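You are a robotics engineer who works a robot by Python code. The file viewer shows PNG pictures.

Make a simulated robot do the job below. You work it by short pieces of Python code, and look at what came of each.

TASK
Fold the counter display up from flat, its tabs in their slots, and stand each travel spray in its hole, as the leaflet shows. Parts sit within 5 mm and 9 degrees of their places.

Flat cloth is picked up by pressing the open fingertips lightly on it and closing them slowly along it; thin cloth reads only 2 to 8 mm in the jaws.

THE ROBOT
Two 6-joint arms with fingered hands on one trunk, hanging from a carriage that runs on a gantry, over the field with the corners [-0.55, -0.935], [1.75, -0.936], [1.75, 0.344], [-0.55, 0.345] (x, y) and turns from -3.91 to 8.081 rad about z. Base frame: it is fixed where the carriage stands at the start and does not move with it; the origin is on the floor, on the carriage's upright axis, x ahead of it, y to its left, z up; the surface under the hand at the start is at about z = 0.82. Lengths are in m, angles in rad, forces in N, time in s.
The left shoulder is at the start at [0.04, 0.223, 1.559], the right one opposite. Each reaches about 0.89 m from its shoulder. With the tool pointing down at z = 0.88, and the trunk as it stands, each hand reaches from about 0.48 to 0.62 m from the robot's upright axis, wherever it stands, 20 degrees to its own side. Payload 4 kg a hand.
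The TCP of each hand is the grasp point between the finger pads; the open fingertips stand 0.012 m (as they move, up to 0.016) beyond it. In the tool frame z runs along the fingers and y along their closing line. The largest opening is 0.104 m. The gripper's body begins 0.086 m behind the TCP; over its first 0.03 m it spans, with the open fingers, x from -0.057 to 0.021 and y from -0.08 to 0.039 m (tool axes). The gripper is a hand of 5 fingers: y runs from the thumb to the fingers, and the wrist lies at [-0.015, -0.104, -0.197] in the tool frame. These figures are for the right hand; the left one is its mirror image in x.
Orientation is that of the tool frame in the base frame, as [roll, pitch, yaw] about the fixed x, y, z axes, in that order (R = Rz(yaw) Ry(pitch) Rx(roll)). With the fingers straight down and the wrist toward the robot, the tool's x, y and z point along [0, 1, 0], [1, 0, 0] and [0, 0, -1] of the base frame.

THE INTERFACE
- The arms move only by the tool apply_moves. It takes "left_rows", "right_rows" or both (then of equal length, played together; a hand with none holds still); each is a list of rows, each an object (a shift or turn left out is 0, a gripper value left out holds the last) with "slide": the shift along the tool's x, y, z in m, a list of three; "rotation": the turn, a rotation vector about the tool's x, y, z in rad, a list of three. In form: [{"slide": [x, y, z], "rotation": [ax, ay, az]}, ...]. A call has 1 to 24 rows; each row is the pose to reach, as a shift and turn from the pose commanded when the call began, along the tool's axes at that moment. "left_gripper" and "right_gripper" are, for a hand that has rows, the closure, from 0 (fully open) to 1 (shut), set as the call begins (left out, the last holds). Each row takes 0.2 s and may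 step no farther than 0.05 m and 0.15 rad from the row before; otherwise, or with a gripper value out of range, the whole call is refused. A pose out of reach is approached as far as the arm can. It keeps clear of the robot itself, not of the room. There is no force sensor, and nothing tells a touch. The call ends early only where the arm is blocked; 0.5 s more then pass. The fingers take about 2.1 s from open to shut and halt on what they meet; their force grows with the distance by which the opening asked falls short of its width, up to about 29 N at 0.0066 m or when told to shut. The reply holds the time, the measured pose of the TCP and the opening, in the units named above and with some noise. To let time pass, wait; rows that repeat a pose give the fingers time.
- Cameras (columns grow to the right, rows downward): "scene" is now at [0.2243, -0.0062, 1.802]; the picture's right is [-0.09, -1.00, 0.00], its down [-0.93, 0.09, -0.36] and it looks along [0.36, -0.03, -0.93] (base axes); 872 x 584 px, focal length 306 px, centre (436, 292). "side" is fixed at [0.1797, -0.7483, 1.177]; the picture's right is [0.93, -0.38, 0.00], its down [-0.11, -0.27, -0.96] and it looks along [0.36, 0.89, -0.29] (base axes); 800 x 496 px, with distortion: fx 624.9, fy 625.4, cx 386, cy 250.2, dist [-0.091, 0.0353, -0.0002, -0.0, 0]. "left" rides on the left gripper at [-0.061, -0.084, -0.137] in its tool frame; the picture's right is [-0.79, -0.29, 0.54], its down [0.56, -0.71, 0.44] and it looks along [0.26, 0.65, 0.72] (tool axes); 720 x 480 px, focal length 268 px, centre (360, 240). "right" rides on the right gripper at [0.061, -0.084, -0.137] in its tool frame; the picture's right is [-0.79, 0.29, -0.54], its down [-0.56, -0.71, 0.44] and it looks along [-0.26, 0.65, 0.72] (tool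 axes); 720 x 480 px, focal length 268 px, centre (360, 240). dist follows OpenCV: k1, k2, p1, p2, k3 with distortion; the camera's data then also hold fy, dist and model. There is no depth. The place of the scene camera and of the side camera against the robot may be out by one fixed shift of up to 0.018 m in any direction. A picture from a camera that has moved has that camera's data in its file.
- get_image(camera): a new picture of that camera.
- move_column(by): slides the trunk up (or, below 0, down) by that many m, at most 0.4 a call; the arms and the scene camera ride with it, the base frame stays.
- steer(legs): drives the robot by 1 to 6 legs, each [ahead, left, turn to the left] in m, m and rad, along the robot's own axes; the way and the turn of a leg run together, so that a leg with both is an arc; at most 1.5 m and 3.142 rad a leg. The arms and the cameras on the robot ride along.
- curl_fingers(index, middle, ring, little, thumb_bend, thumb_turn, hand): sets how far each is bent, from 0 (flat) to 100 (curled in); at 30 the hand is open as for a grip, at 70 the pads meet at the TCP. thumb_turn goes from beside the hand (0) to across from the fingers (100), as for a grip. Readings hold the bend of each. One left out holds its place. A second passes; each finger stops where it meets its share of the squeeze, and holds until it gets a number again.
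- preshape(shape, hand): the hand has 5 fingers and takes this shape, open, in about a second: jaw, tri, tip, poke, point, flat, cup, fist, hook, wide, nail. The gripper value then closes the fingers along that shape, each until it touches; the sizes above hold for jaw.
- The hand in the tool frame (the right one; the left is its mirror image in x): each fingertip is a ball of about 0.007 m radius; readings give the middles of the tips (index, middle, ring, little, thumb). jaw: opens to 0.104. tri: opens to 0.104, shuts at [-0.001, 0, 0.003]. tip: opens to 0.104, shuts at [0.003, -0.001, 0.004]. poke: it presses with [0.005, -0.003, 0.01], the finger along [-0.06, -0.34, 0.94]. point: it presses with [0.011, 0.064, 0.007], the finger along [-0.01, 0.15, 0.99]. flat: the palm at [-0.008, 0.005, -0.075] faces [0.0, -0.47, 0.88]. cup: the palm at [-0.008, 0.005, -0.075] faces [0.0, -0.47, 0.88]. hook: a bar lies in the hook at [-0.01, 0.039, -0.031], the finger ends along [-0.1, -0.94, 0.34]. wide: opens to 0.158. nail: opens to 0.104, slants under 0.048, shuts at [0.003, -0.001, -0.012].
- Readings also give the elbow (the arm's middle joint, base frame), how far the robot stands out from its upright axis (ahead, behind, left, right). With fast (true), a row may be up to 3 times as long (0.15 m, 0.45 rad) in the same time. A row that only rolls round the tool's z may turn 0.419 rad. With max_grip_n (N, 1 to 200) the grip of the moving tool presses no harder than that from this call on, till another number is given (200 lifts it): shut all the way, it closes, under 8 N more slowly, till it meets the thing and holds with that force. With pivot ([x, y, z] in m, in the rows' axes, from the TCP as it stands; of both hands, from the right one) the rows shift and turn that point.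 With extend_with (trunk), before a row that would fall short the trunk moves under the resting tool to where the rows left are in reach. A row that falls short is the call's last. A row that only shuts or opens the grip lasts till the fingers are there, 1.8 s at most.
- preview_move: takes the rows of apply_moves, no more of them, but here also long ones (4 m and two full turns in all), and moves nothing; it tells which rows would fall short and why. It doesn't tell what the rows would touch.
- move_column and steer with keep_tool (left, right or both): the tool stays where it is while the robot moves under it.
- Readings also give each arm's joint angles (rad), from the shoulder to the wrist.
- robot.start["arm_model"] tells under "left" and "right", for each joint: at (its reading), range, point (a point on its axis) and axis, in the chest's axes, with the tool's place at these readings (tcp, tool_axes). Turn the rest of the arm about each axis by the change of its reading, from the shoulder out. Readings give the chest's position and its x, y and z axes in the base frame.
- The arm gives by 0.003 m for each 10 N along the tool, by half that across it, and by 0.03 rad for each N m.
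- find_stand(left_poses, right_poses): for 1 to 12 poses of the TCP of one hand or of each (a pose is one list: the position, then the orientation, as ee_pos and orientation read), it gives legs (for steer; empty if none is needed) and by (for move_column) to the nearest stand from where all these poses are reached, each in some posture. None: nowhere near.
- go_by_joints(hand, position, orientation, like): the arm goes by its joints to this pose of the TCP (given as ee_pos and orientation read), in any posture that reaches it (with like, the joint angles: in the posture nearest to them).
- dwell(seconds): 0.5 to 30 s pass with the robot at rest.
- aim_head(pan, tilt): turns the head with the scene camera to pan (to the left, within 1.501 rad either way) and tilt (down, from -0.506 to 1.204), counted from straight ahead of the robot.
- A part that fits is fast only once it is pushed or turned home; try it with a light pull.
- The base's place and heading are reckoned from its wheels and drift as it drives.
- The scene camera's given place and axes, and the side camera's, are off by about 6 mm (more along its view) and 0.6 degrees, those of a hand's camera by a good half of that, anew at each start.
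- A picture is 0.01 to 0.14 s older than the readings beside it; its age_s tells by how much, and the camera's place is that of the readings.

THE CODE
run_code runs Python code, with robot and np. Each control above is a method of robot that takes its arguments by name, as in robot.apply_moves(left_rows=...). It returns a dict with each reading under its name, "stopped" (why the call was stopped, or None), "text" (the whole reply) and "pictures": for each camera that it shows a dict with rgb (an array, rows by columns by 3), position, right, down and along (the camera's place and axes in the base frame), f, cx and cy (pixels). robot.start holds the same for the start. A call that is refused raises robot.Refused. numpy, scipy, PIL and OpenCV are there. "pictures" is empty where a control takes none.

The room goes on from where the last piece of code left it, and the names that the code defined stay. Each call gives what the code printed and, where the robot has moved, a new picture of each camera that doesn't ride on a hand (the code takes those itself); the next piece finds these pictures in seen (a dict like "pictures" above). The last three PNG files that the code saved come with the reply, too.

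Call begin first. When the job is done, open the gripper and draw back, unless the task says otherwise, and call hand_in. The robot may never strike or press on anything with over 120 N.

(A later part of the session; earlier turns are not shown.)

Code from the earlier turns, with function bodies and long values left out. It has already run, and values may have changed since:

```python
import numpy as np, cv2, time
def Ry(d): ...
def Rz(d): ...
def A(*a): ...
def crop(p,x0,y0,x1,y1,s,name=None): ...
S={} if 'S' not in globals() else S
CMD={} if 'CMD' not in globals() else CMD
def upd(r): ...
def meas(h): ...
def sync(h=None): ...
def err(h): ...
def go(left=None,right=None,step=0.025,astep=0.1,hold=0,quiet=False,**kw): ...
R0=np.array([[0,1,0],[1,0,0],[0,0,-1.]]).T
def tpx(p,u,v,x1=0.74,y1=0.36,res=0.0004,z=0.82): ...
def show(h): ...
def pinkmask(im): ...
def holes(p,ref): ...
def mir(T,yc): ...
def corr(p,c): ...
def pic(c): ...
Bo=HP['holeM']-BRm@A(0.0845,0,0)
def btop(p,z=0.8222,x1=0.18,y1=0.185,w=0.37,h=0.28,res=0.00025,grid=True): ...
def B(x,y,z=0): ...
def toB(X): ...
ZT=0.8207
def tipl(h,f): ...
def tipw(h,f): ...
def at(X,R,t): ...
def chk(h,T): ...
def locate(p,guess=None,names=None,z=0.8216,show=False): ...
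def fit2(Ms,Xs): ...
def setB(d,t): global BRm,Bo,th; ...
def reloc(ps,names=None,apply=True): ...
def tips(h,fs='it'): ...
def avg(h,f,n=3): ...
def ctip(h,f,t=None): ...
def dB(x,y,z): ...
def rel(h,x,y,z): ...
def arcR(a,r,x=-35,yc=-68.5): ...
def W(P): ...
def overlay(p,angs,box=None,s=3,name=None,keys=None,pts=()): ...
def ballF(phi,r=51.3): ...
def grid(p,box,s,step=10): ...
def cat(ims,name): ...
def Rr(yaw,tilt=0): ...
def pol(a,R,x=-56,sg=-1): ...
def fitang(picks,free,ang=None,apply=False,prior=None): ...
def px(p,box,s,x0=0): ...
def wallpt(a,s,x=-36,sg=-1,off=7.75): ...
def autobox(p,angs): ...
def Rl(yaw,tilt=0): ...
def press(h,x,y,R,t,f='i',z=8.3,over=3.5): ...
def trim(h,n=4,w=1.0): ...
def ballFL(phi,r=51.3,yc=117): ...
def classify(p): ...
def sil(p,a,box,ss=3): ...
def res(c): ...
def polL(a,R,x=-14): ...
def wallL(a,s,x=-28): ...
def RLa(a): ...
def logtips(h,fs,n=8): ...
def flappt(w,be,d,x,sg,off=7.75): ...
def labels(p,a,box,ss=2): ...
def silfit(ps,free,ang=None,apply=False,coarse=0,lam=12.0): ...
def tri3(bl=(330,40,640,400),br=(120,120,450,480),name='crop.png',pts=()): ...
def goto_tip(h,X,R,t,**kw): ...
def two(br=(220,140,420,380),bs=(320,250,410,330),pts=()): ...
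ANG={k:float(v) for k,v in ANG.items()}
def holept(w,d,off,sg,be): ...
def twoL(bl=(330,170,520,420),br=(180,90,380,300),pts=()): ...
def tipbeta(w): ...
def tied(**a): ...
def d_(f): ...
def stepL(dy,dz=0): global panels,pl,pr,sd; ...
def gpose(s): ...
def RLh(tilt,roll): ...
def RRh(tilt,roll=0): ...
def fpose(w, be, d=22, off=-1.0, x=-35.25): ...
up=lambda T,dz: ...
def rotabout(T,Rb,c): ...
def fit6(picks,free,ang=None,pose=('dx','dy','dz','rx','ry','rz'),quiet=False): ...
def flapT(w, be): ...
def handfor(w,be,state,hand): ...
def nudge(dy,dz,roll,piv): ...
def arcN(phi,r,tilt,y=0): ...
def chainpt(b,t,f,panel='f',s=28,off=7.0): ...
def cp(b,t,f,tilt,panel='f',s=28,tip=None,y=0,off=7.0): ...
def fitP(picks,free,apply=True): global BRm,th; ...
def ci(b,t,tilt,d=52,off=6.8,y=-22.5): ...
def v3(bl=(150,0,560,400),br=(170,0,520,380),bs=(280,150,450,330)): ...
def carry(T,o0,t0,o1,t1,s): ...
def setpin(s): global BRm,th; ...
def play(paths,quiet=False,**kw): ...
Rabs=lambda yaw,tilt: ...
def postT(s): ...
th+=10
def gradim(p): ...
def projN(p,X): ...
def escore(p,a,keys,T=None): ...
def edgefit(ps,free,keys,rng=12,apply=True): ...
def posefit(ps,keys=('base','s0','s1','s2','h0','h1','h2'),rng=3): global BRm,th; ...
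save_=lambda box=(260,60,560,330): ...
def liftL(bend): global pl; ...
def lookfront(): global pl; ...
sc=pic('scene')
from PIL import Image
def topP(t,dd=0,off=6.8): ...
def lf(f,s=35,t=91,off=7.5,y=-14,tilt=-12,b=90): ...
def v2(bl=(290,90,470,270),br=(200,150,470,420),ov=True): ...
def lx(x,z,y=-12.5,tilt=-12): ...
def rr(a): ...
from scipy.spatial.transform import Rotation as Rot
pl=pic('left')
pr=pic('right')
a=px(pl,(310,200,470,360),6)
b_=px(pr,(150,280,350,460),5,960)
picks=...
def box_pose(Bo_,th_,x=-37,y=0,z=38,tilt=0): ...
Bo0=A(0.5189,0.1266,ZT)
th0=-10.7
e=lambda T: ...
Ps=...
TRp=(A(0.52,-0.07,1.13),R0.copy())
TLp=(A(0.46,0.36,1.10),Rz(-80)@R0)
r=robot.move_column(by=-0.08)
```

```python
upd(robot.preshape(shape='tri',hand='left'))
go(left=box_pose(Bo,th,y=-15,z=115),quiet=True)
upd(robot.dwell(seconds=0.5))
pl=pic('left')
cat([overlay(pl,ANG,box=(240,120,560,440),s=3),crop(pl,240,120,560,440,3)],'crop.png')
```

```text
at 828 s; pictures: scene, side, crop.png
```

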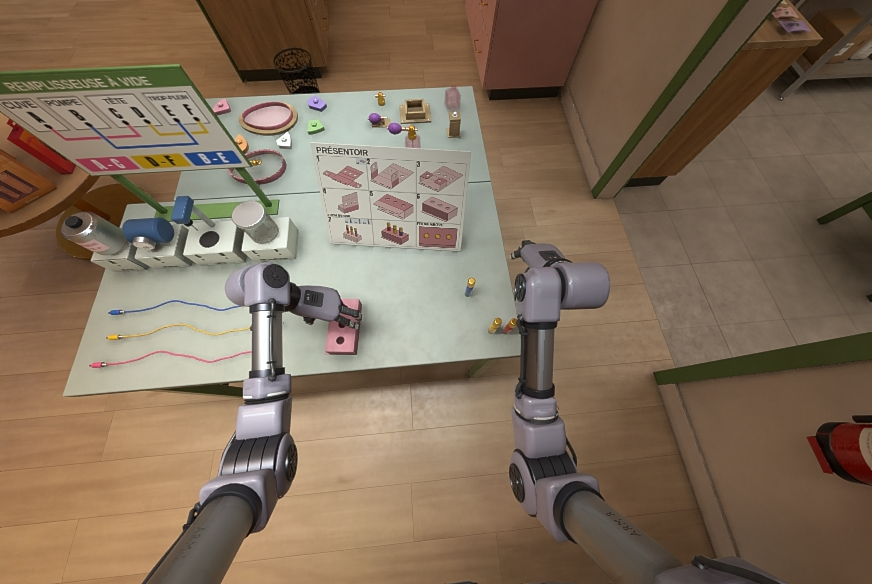

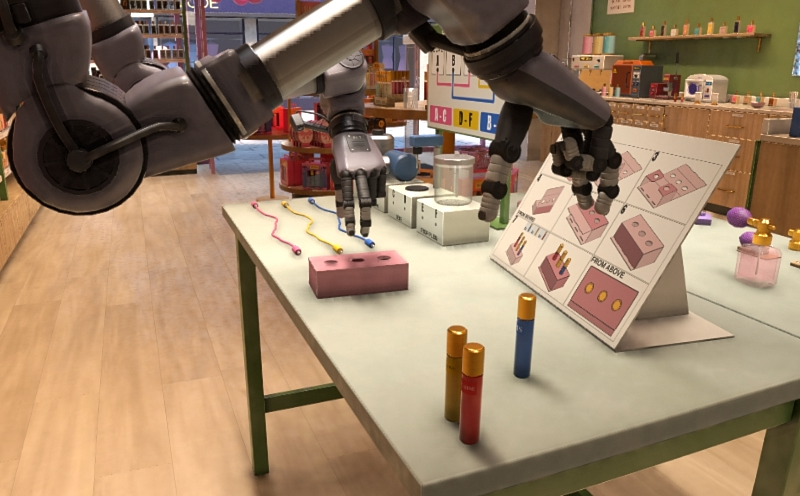

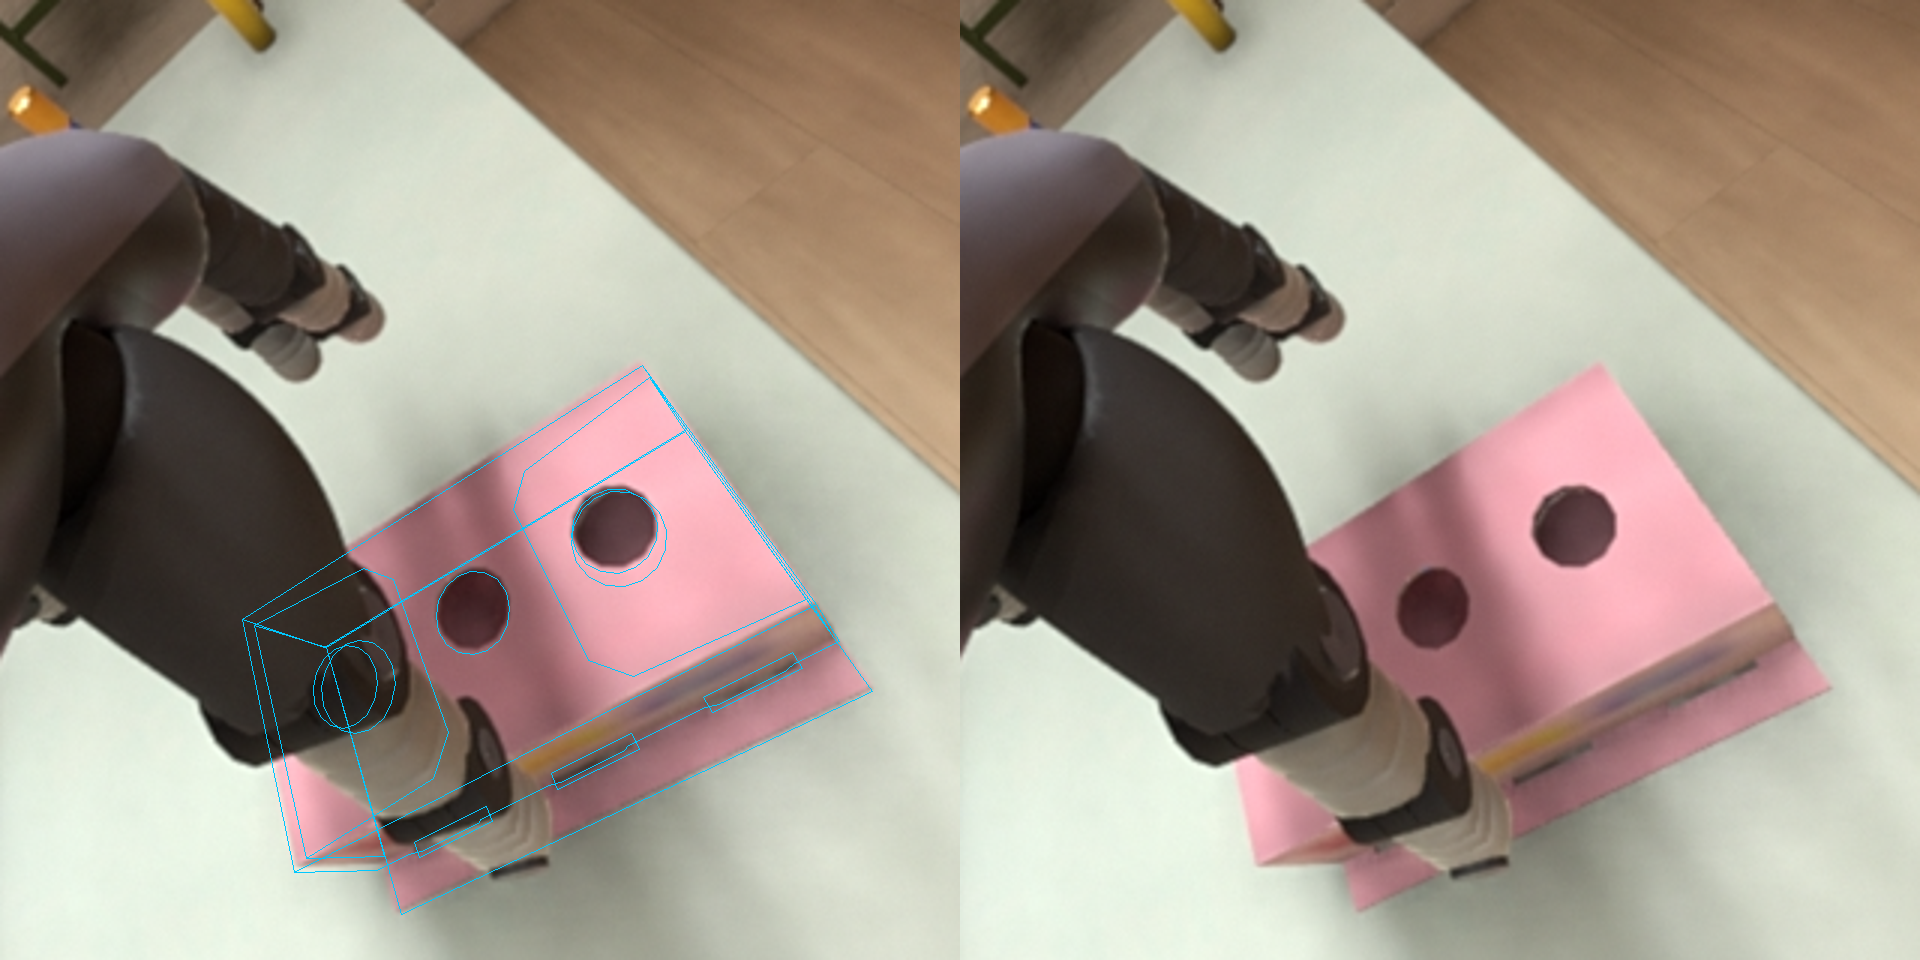

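```python
go(left=box_pose(Bo,th,x=-36.5,y=0,z=70),quiet=True)
go(left=box_pose(Bo,th,x=-36.5,y=0,z=40),quiet=True,step=0.01)
for f in 'imt': print(f,np.round(toB(tipw('left',f)),1))
r=robot.apply_moves(left_rows=[{"slide":[0,0,0]}]*10,left_gripper=0.30,max_grip_n=4); upd(r)
upd(robot.dwell(seconds=1.0)); show('left')
for f in 'imt': print(f,np.round(toB(tipw('left',f)),1))
pl=pic('left'); sd=pic('side')
cat([crop(pl,240,120,560,440,3),crop(sd,280,190,440,320,6)],'crop.png')
```

```text
i [17.8 -9.2 37.4]
m [20.3 11.8 37.4]
t [-97.1   0.4  38.9]
left tri [41.0, 42.0, 100.0, 100.0, 43.0, 99.0] 0.0735 [[-9.7, 43.3, 3.5], [9.8, 43.3, 4.6], [26.6, -5.5, -62.3], [41.5, -8.7, -67.7], [0.1, -43.0, 3.3]]
i [ 5.1 -8.7 37.6]
m [ 5.  10.8 36.5]
t [-81.3   0.8  37.4]
at 838 s; pictures: scene, side, crop.png
```

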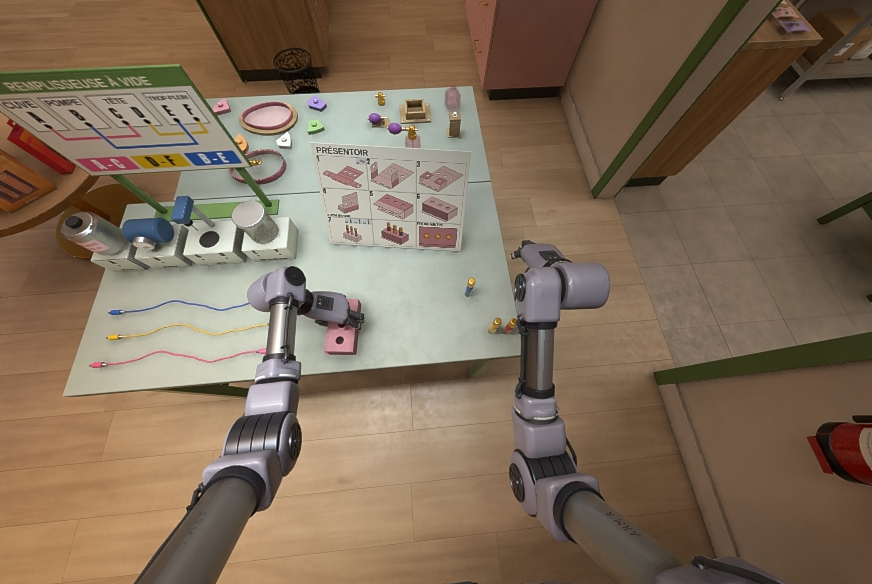

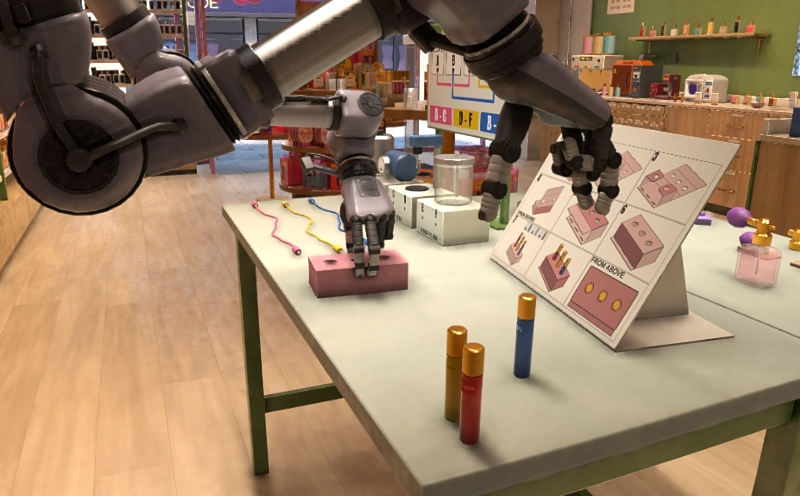

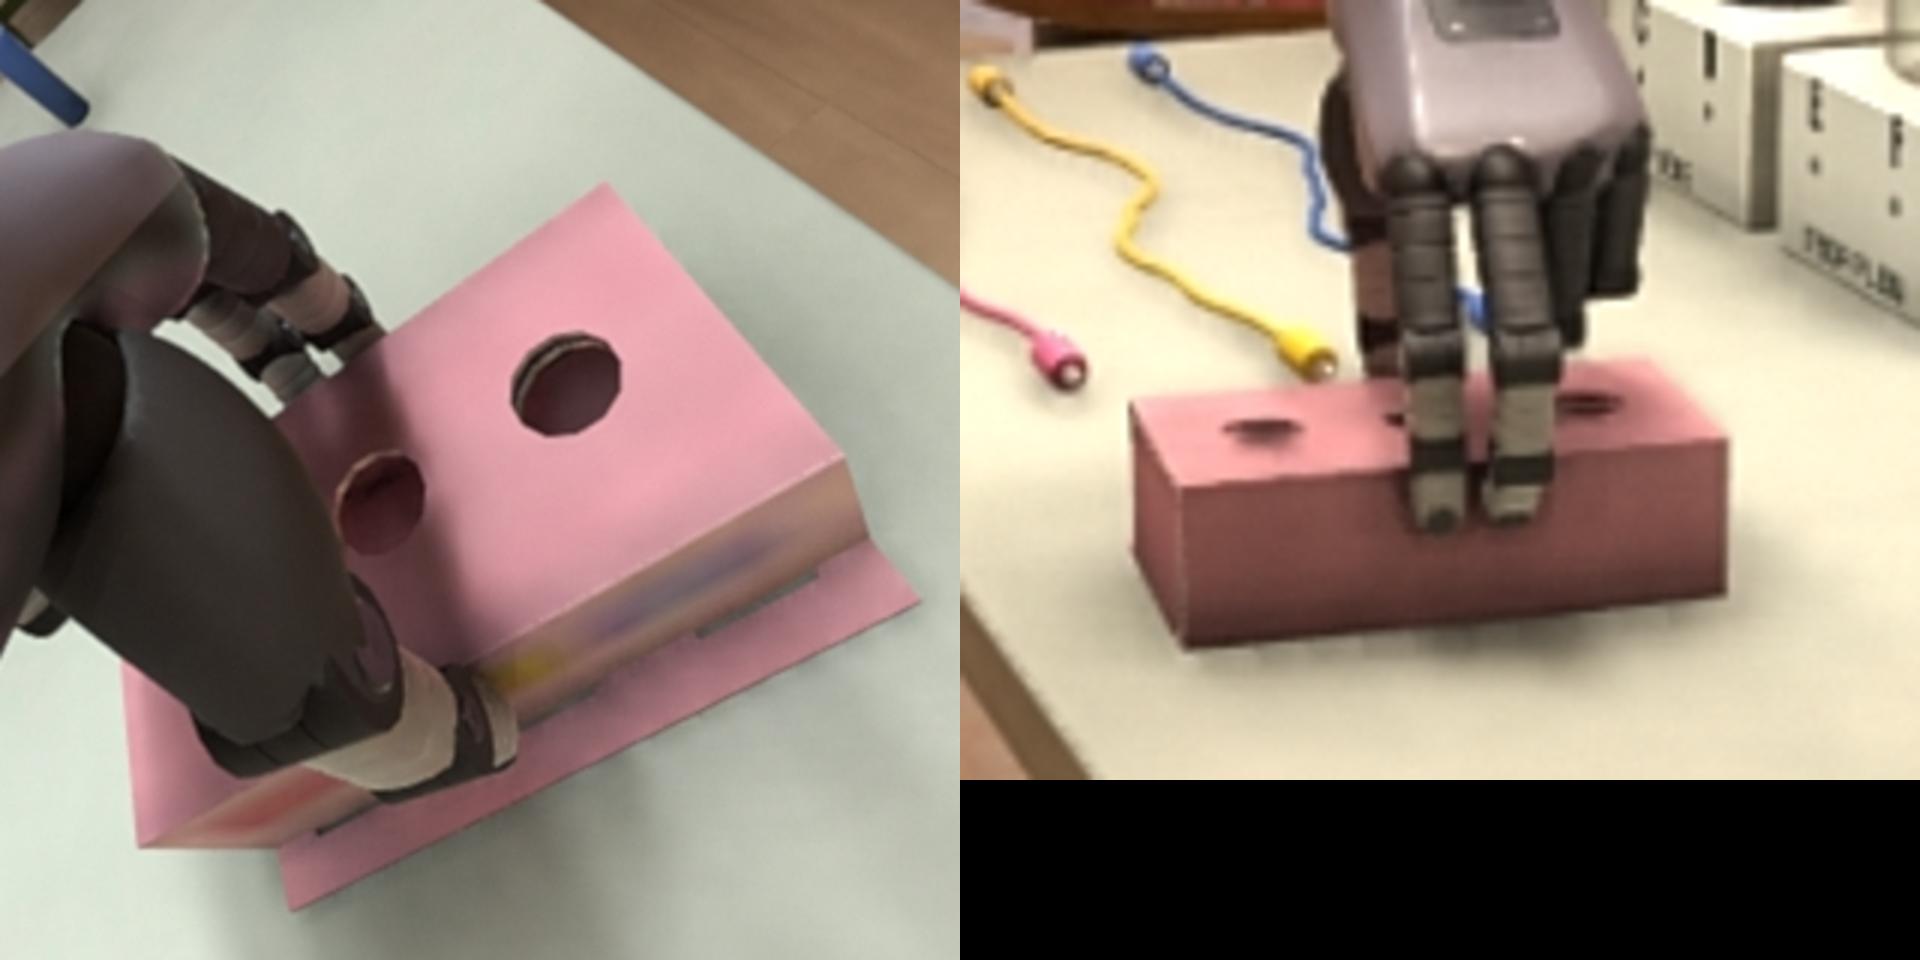

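```python
Tg=CMD['left']; B1=Bo.copy(); t1=th
go(left=up(Tg,0.005),quiet=True,step=0.002)
pl=pic('left'); im1=crop(pl,300,160,560,440,3.4)
c1=Tg[0].copy(); c2=box_pose(Bo0,th0,x=-36.5,y=0,z=40)[0]
path=[(c1+(c2-c1)*s+A(0,0,0.005),Rz((th0-t1)*s)@Tg[1]) for s in (1-np.cos(np.linspace(0,np.pi,23)[1:]))/2]
play({'left':path},quiet=True)
pl=pic('left'); im2=crop(pl,300,160,560,440,3.4)
print(err('left'),S['left_grip_width'])
cat([im1,im2],'crop.png')
```

```text
(array([-0.0346,  1.0232,  2.    ]), array([-0.029 ,  0.1565,  0.2265])) 0.0735
at 848 s; pictures: scene, side, crop.png
```

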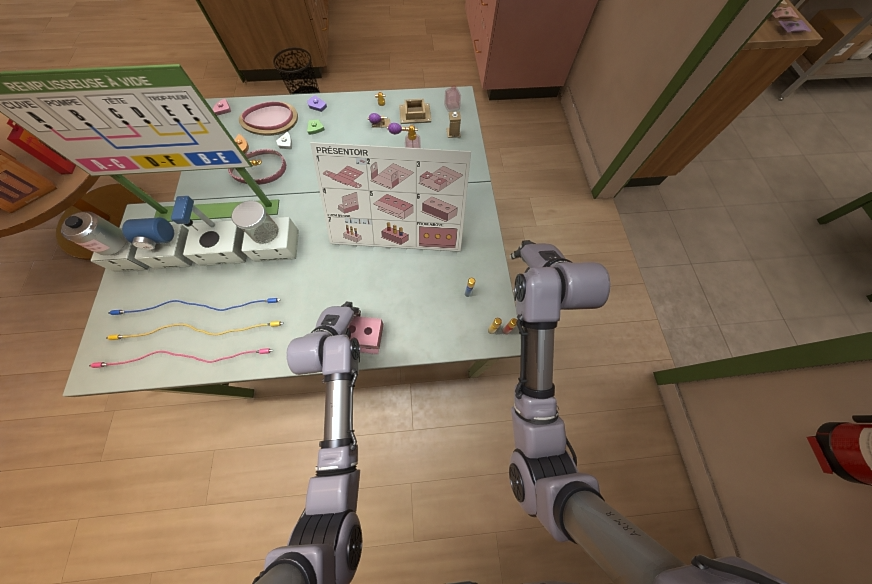

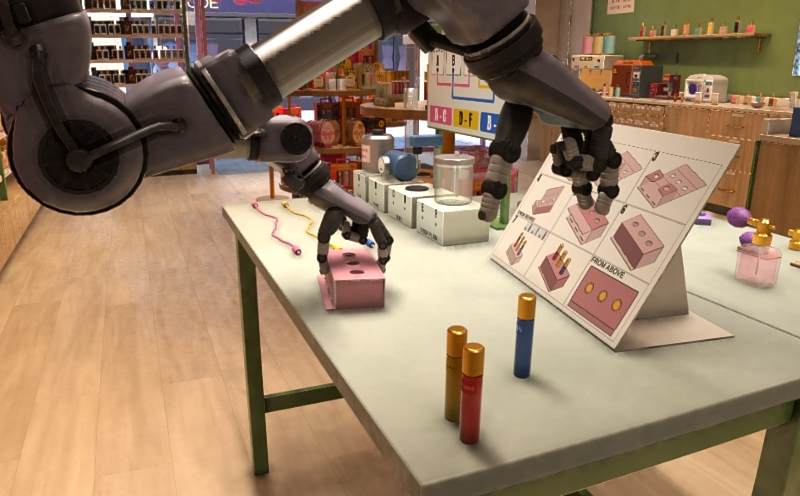

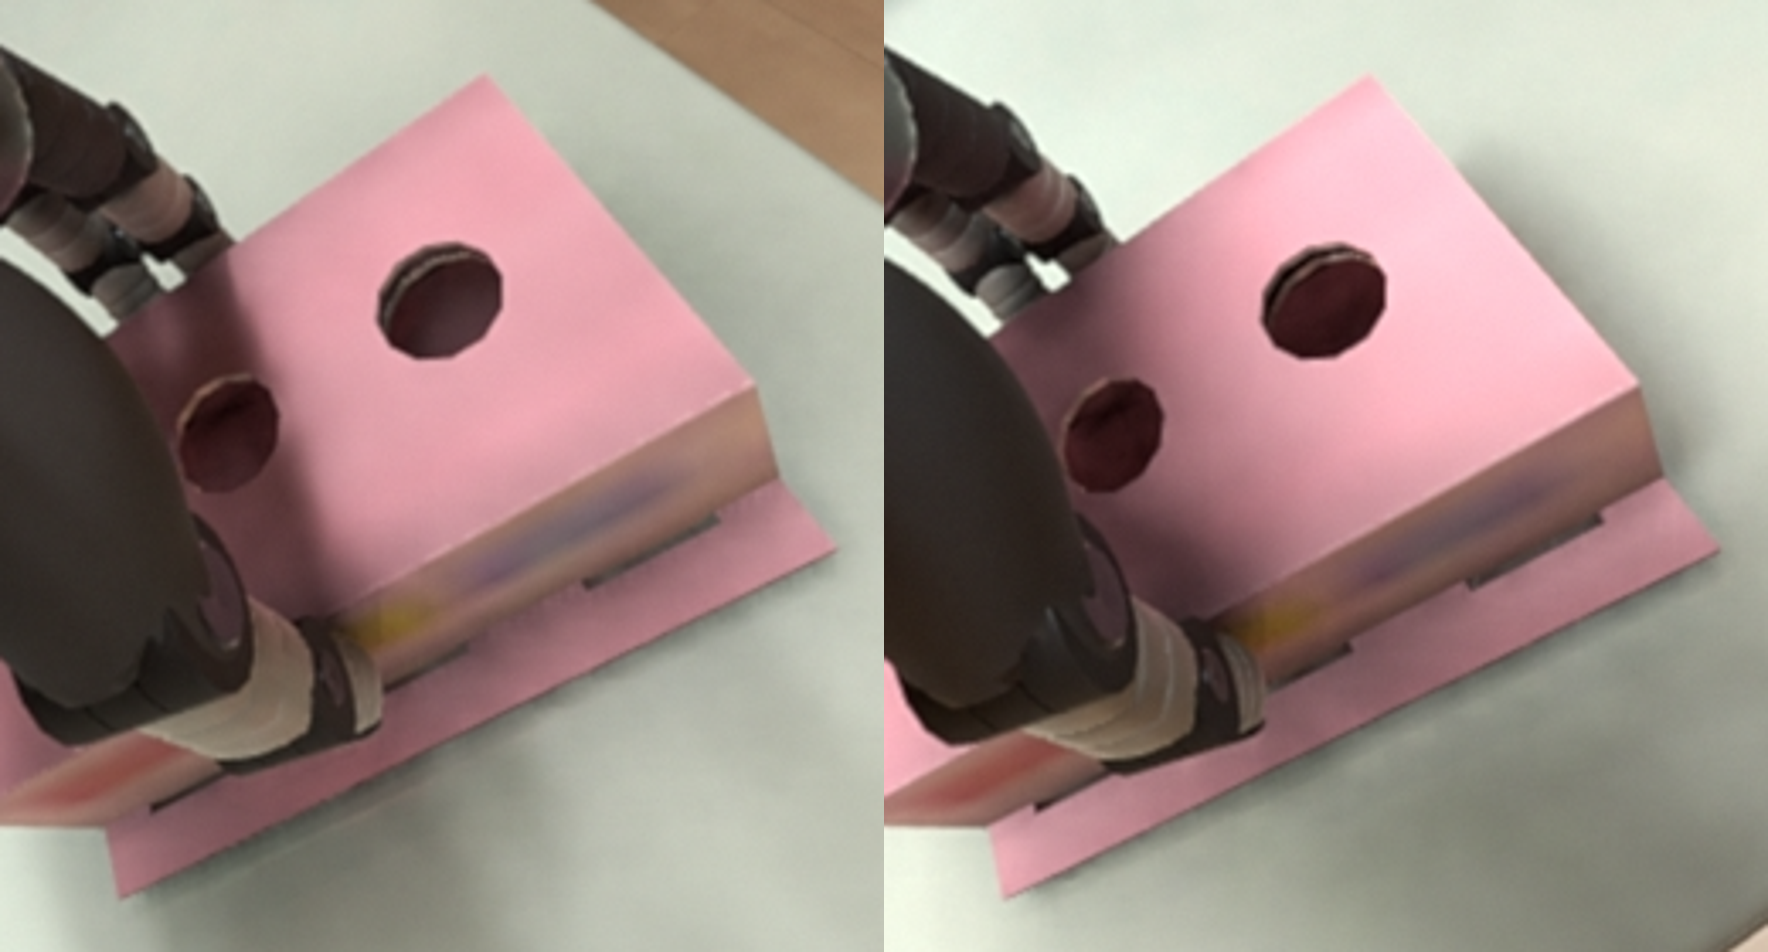

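```python
T=CMD['left']
go(left=up(T,-0.0065),quiet=True,step=0.0015)
print(err('left'),meas('left')[0][2]-ZT)
r=robot.apply_moves(left_rows=[{"slide":[0,0,0]}]*7,left_gripper=0.05); upd(r)
upd(robot.dwell(seconds=0.8)); show('left')
Bo[:2]=Bo0[:2]; th=th0; BRm=Rz(th)
go(left=up(CMD['left'],0.03),quiet=True,step=0.008)
go(left=box_pose(Bo,th,x=-50,y=40,z=120),quiet=True)
pl=pic('left'); sd=pic('side')
cat([overlay(pl,ANG,box=(300,160,620,480),s=3),overlay(sd,ANG,box=(300,230,410,330),s=8.7)],'crop.png')
cat([crop(pl,300,160,620,480,3),crop(sd,300,230,410,330,8.7)],'crop2.png')
```

```text
(array([0.8654, 0.8232, 1.1   ]), array([-0.0501,  0.0439,  0.2265])) 0.03959999999999997
left tri [32.0, 32.0, 95.0, 96.0, 14.0, 98.0] 0.0965 [[-11.4, 56.3, 2.8], [9.9, 55.8, 3.4], [25.4, -7.0, -56.4], [42.1, -8.9, -62.0], [-0.7, -57.1, 2.2]]
at 859 s; pictures: scene, side, crop.png, crop2.png
```

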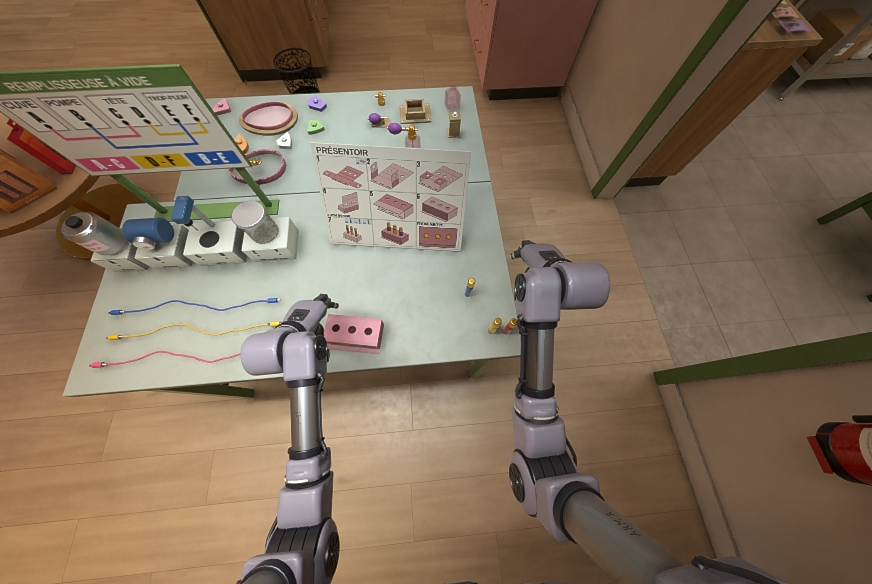

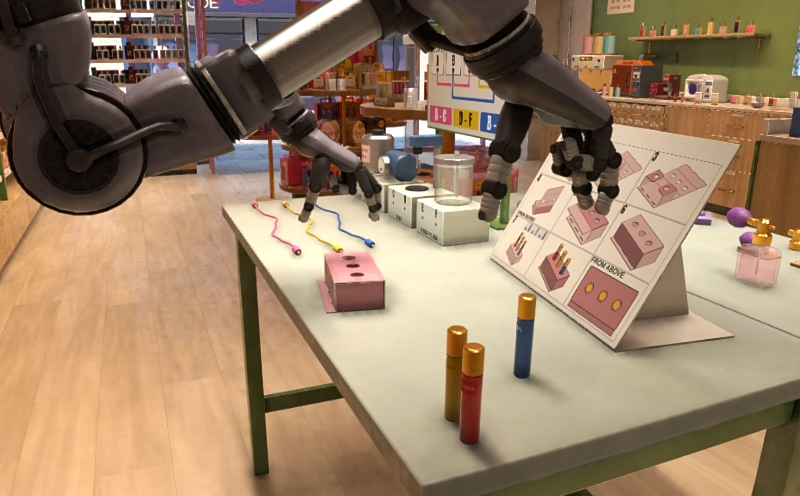

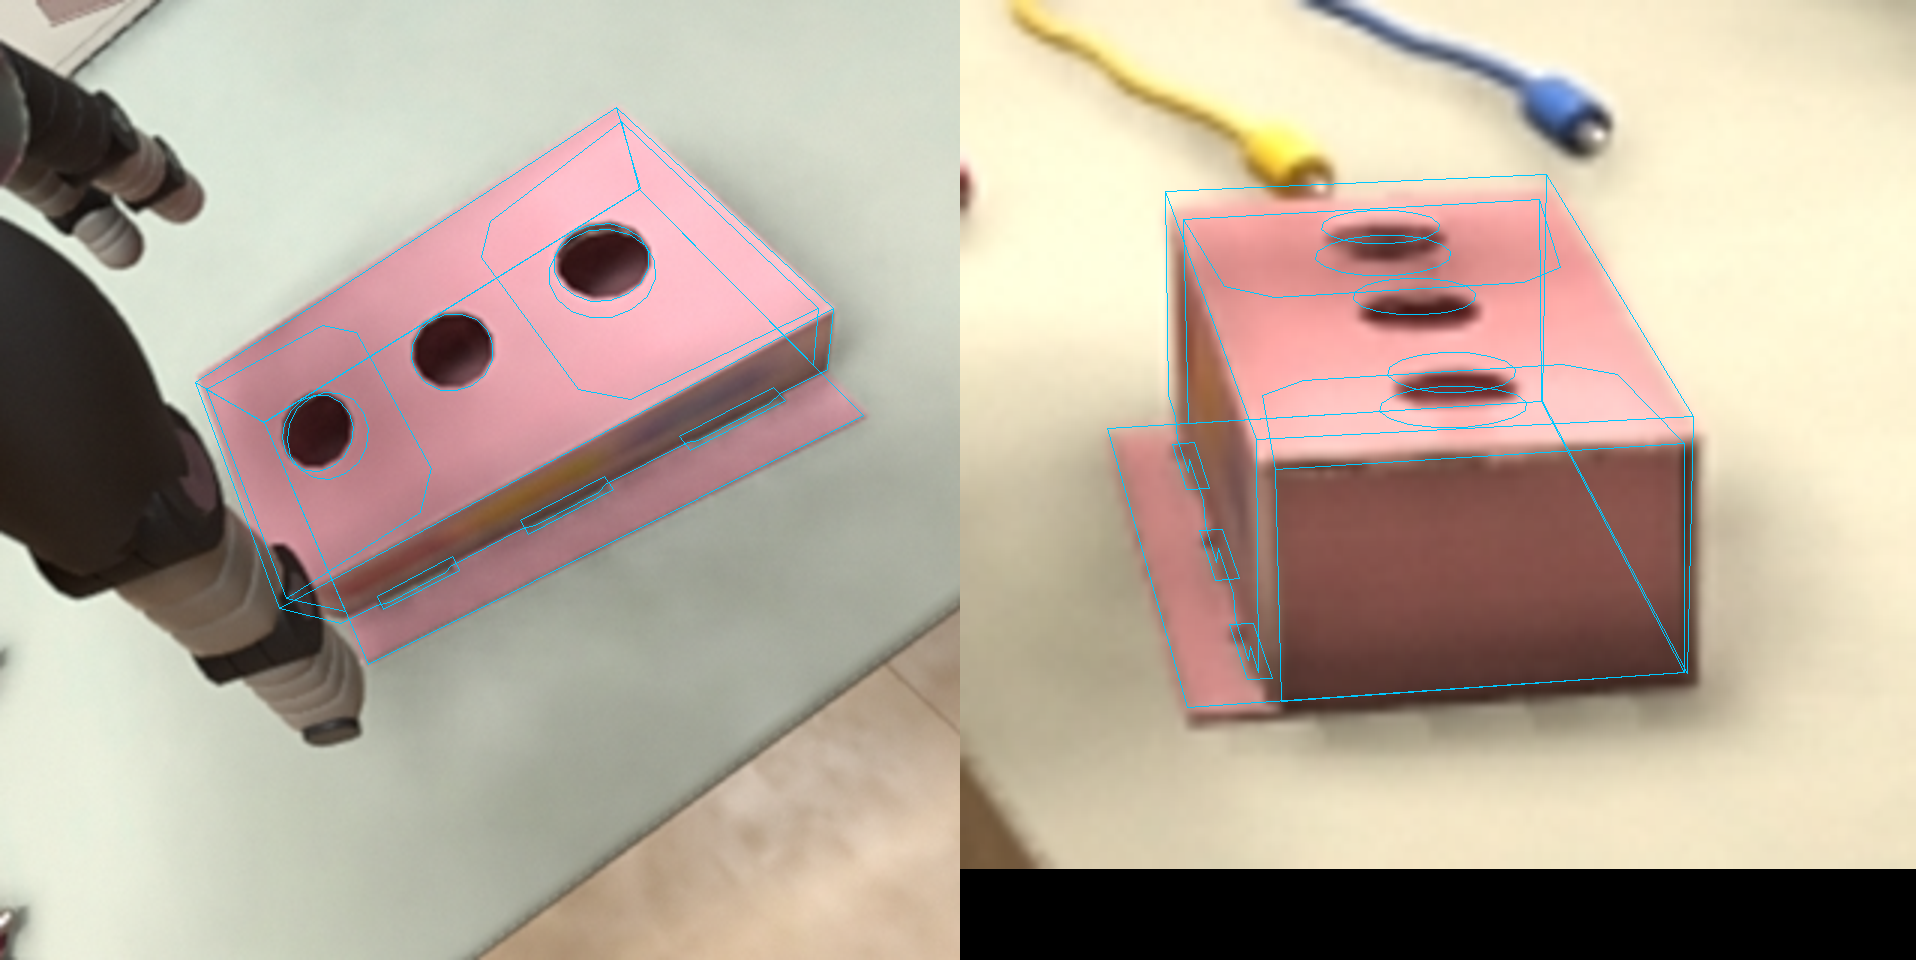

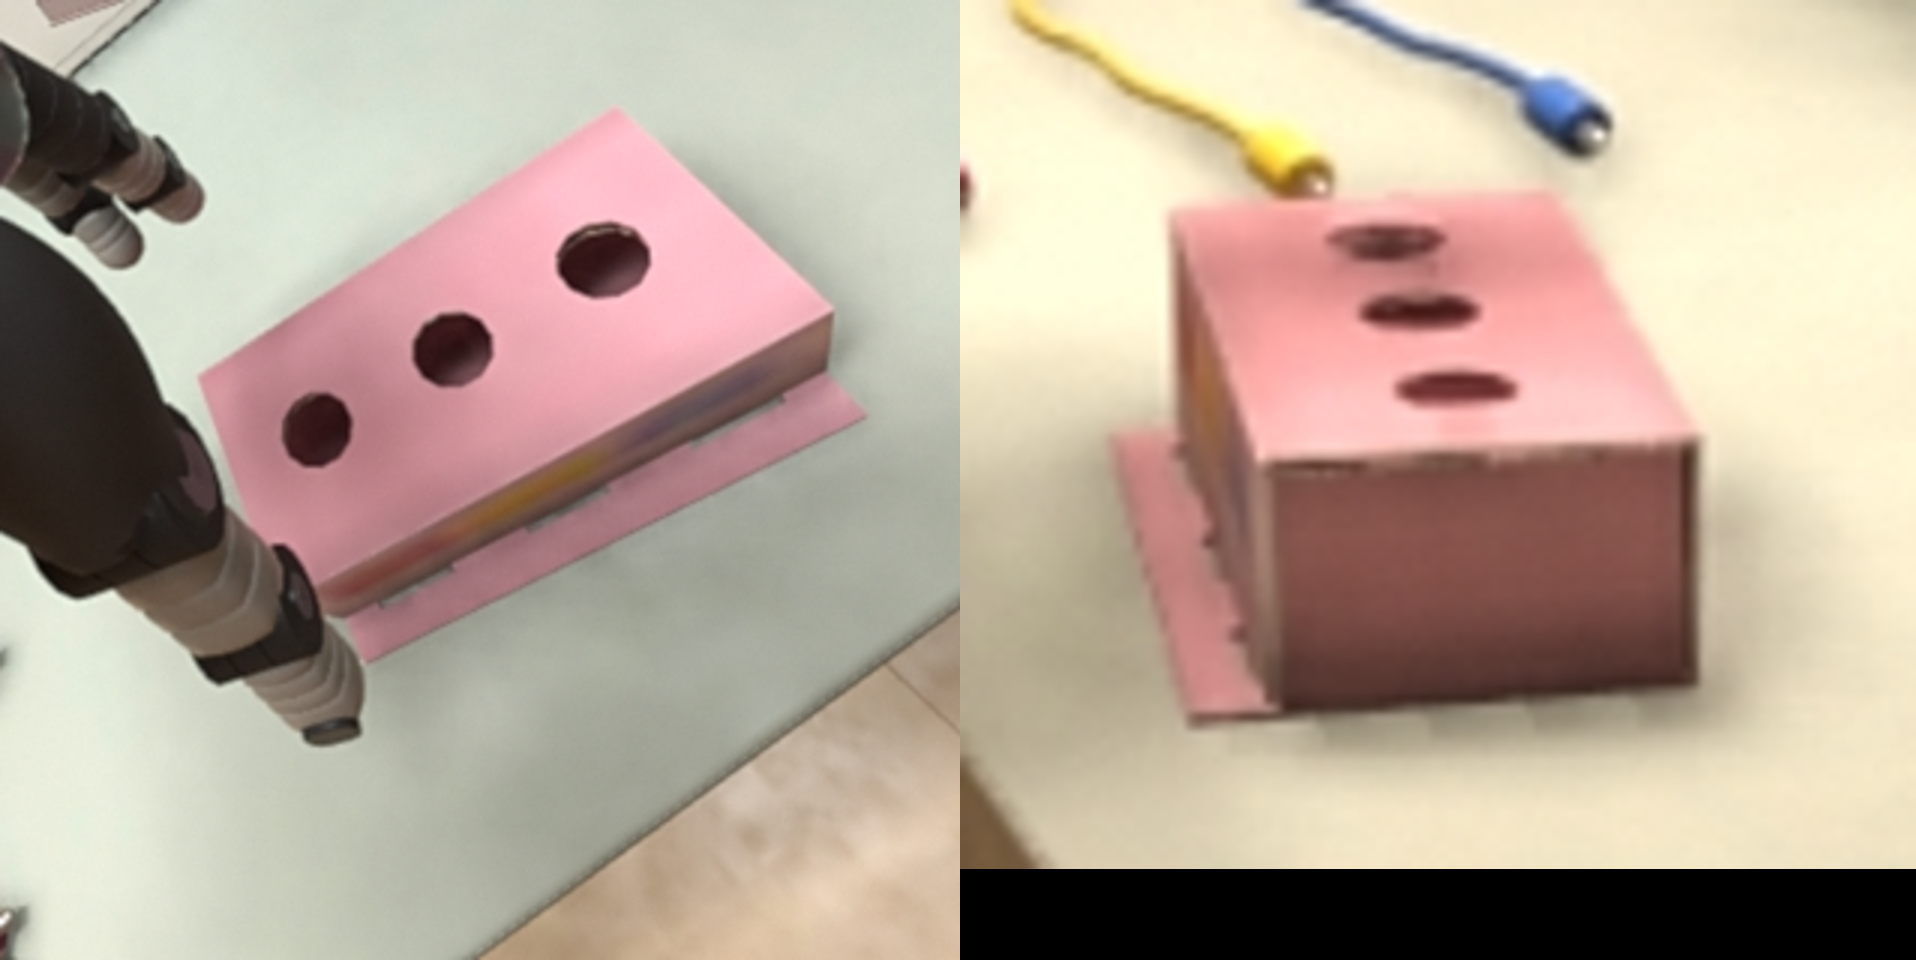

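```python
go(left=(A(0.46,0.27,1.10),R0.copy()),quiet=True)
obsS=[]
for P_ in [A(0.50,-0.30,0.99),A(0.56,-0.25,0.99),A(0.46,-0.33,0.97)]:
    print(chk('right',(P_,R0)))
    go(right=(P_,R0.copy()),quiet=True); upd(robot.dwell(seconds=0.5)); obsS.append(pic('right'))
sd=pic('side')
cat([Image.fromarray(p['rgb']).resize((660,440)) for p in obsS],'crop.png')
sc=pic('scene'); crop(sc,305,135,480,260,9,'crop2.png')
```

```text
right q=[ 0.01 -0.1   0.    1.91 -0.09 -1.27 -0.04] e=0.0000 elbow=[ 0.1  -0.24  1.11] wrist=[ 0.4  -0.32  1.19]
right q=[ 0.17 -0.23  0.    1.69 -0.22 -1.21 -0.03] e=0.0000 elbow=[ 0.15 -0.2   1.13] wrist=[ 0.46 -0.27  1.19]
NOTE {'right hand out of reach, approached as far as the arm can': "row 4 (row 4: the arm would meet the robot's body; short by 0.022 m and 0.0 rad)"}
STOPPED None
right err [-16.5 -14.7  -0.7] [-0.1147 -0.0911 -0.1028]
Traceback (most recent call last):
  File "code201", line 6, in <module>
    go(right=(P_,R0.copy()),quiet=True); upd(robot.dwell(seconds=0.5)); obsS.append(pic('right'))
    ~~^^^^^^^^^^^^^^^^^^^^^^^^^^^^^^^^^
  File "code145", line 7, in play
    if np.linalg.norm(CMD[h][0]-T[0])>0.0005 or np.linalg.norm(meas(h)[0]-T[0])>0.012: raise RuntimeError('move fell short: '+h)
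                                                                                       ^^^^^^^^^^^^^^^^^^^^^^^^^^^^^^^^^^^^^^^^^
RuntimeError: move fell short: right
at 868 s; pictures: scene, side
```

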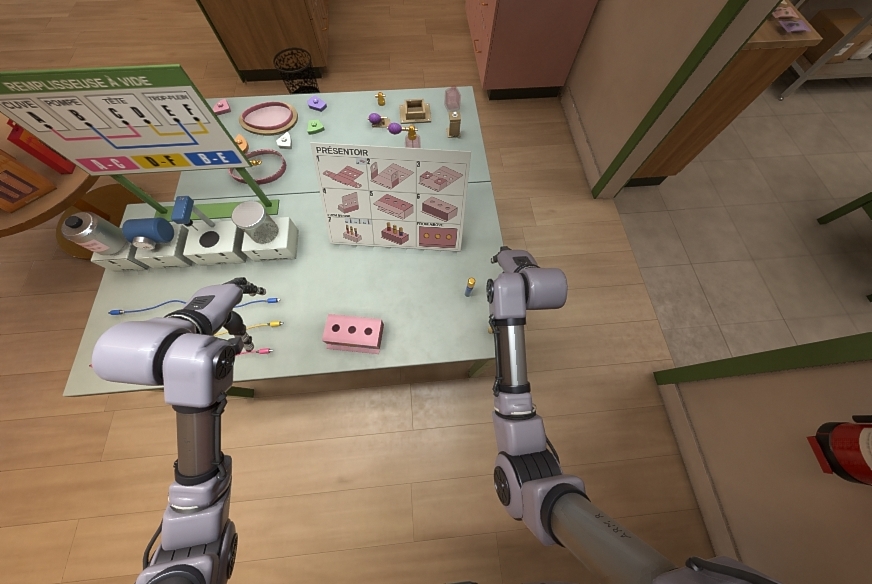

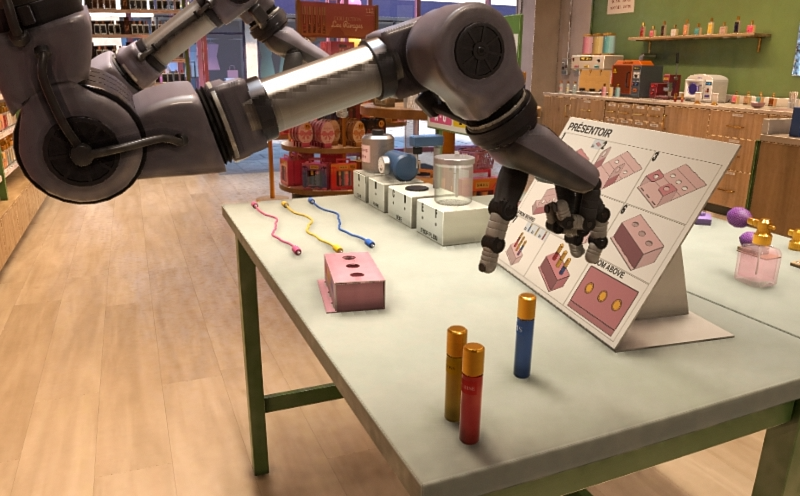

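```python
sync()
r=robot.steer(legs=[[0,0.09,0]]); upd(r); sync(); print(S['chest position'])
obsS=[]
for P_ in [A(0.56,-0.25,0.99),A(0.50,-0.30,0.99),A(0.45,-0.33,0.97)]:
    print(chk('right',(P_,R0)))
    go(right=(P_,R0.copy()),quiet=True); upd(robot.dwell(seconds=0.5)); obsS.append(pic('right'))
sd=pic('side')
cat([Image.fromarray(p['rgb']).resize((660,440)) for p in obsS],'crop.png')
sc=pic('scene'); crop(sc,340,135,515,260,9,'crop2.png')
```

```text
[0.0244, 0.0334, 1.4526]
right q=[ 0.17  0.04  0.    1.72  0.04 -1.24  0.01] e=0.0002 elbow=[ 0.15 -0.2   1.12] wrist=[ 0.46 -0.26  1.19]
right q=[-0.02  0.24  0.    1.91  0.2  -1.24  0.08] e=0.0000 elbow=[ 0.09 -0.27  1.12] wrist=[ 0.4  -0.32  1.19]
right q=[-0.2   0.39  0.    1.98  0.28 -1.11  0.17] e=0.0001 elbow=[ 0.03 -0.32  1.13] wrist=[ 0.35 -0.35  1.17]
at 882 s; pictures: scene, side, crop.png, crop2.png
```

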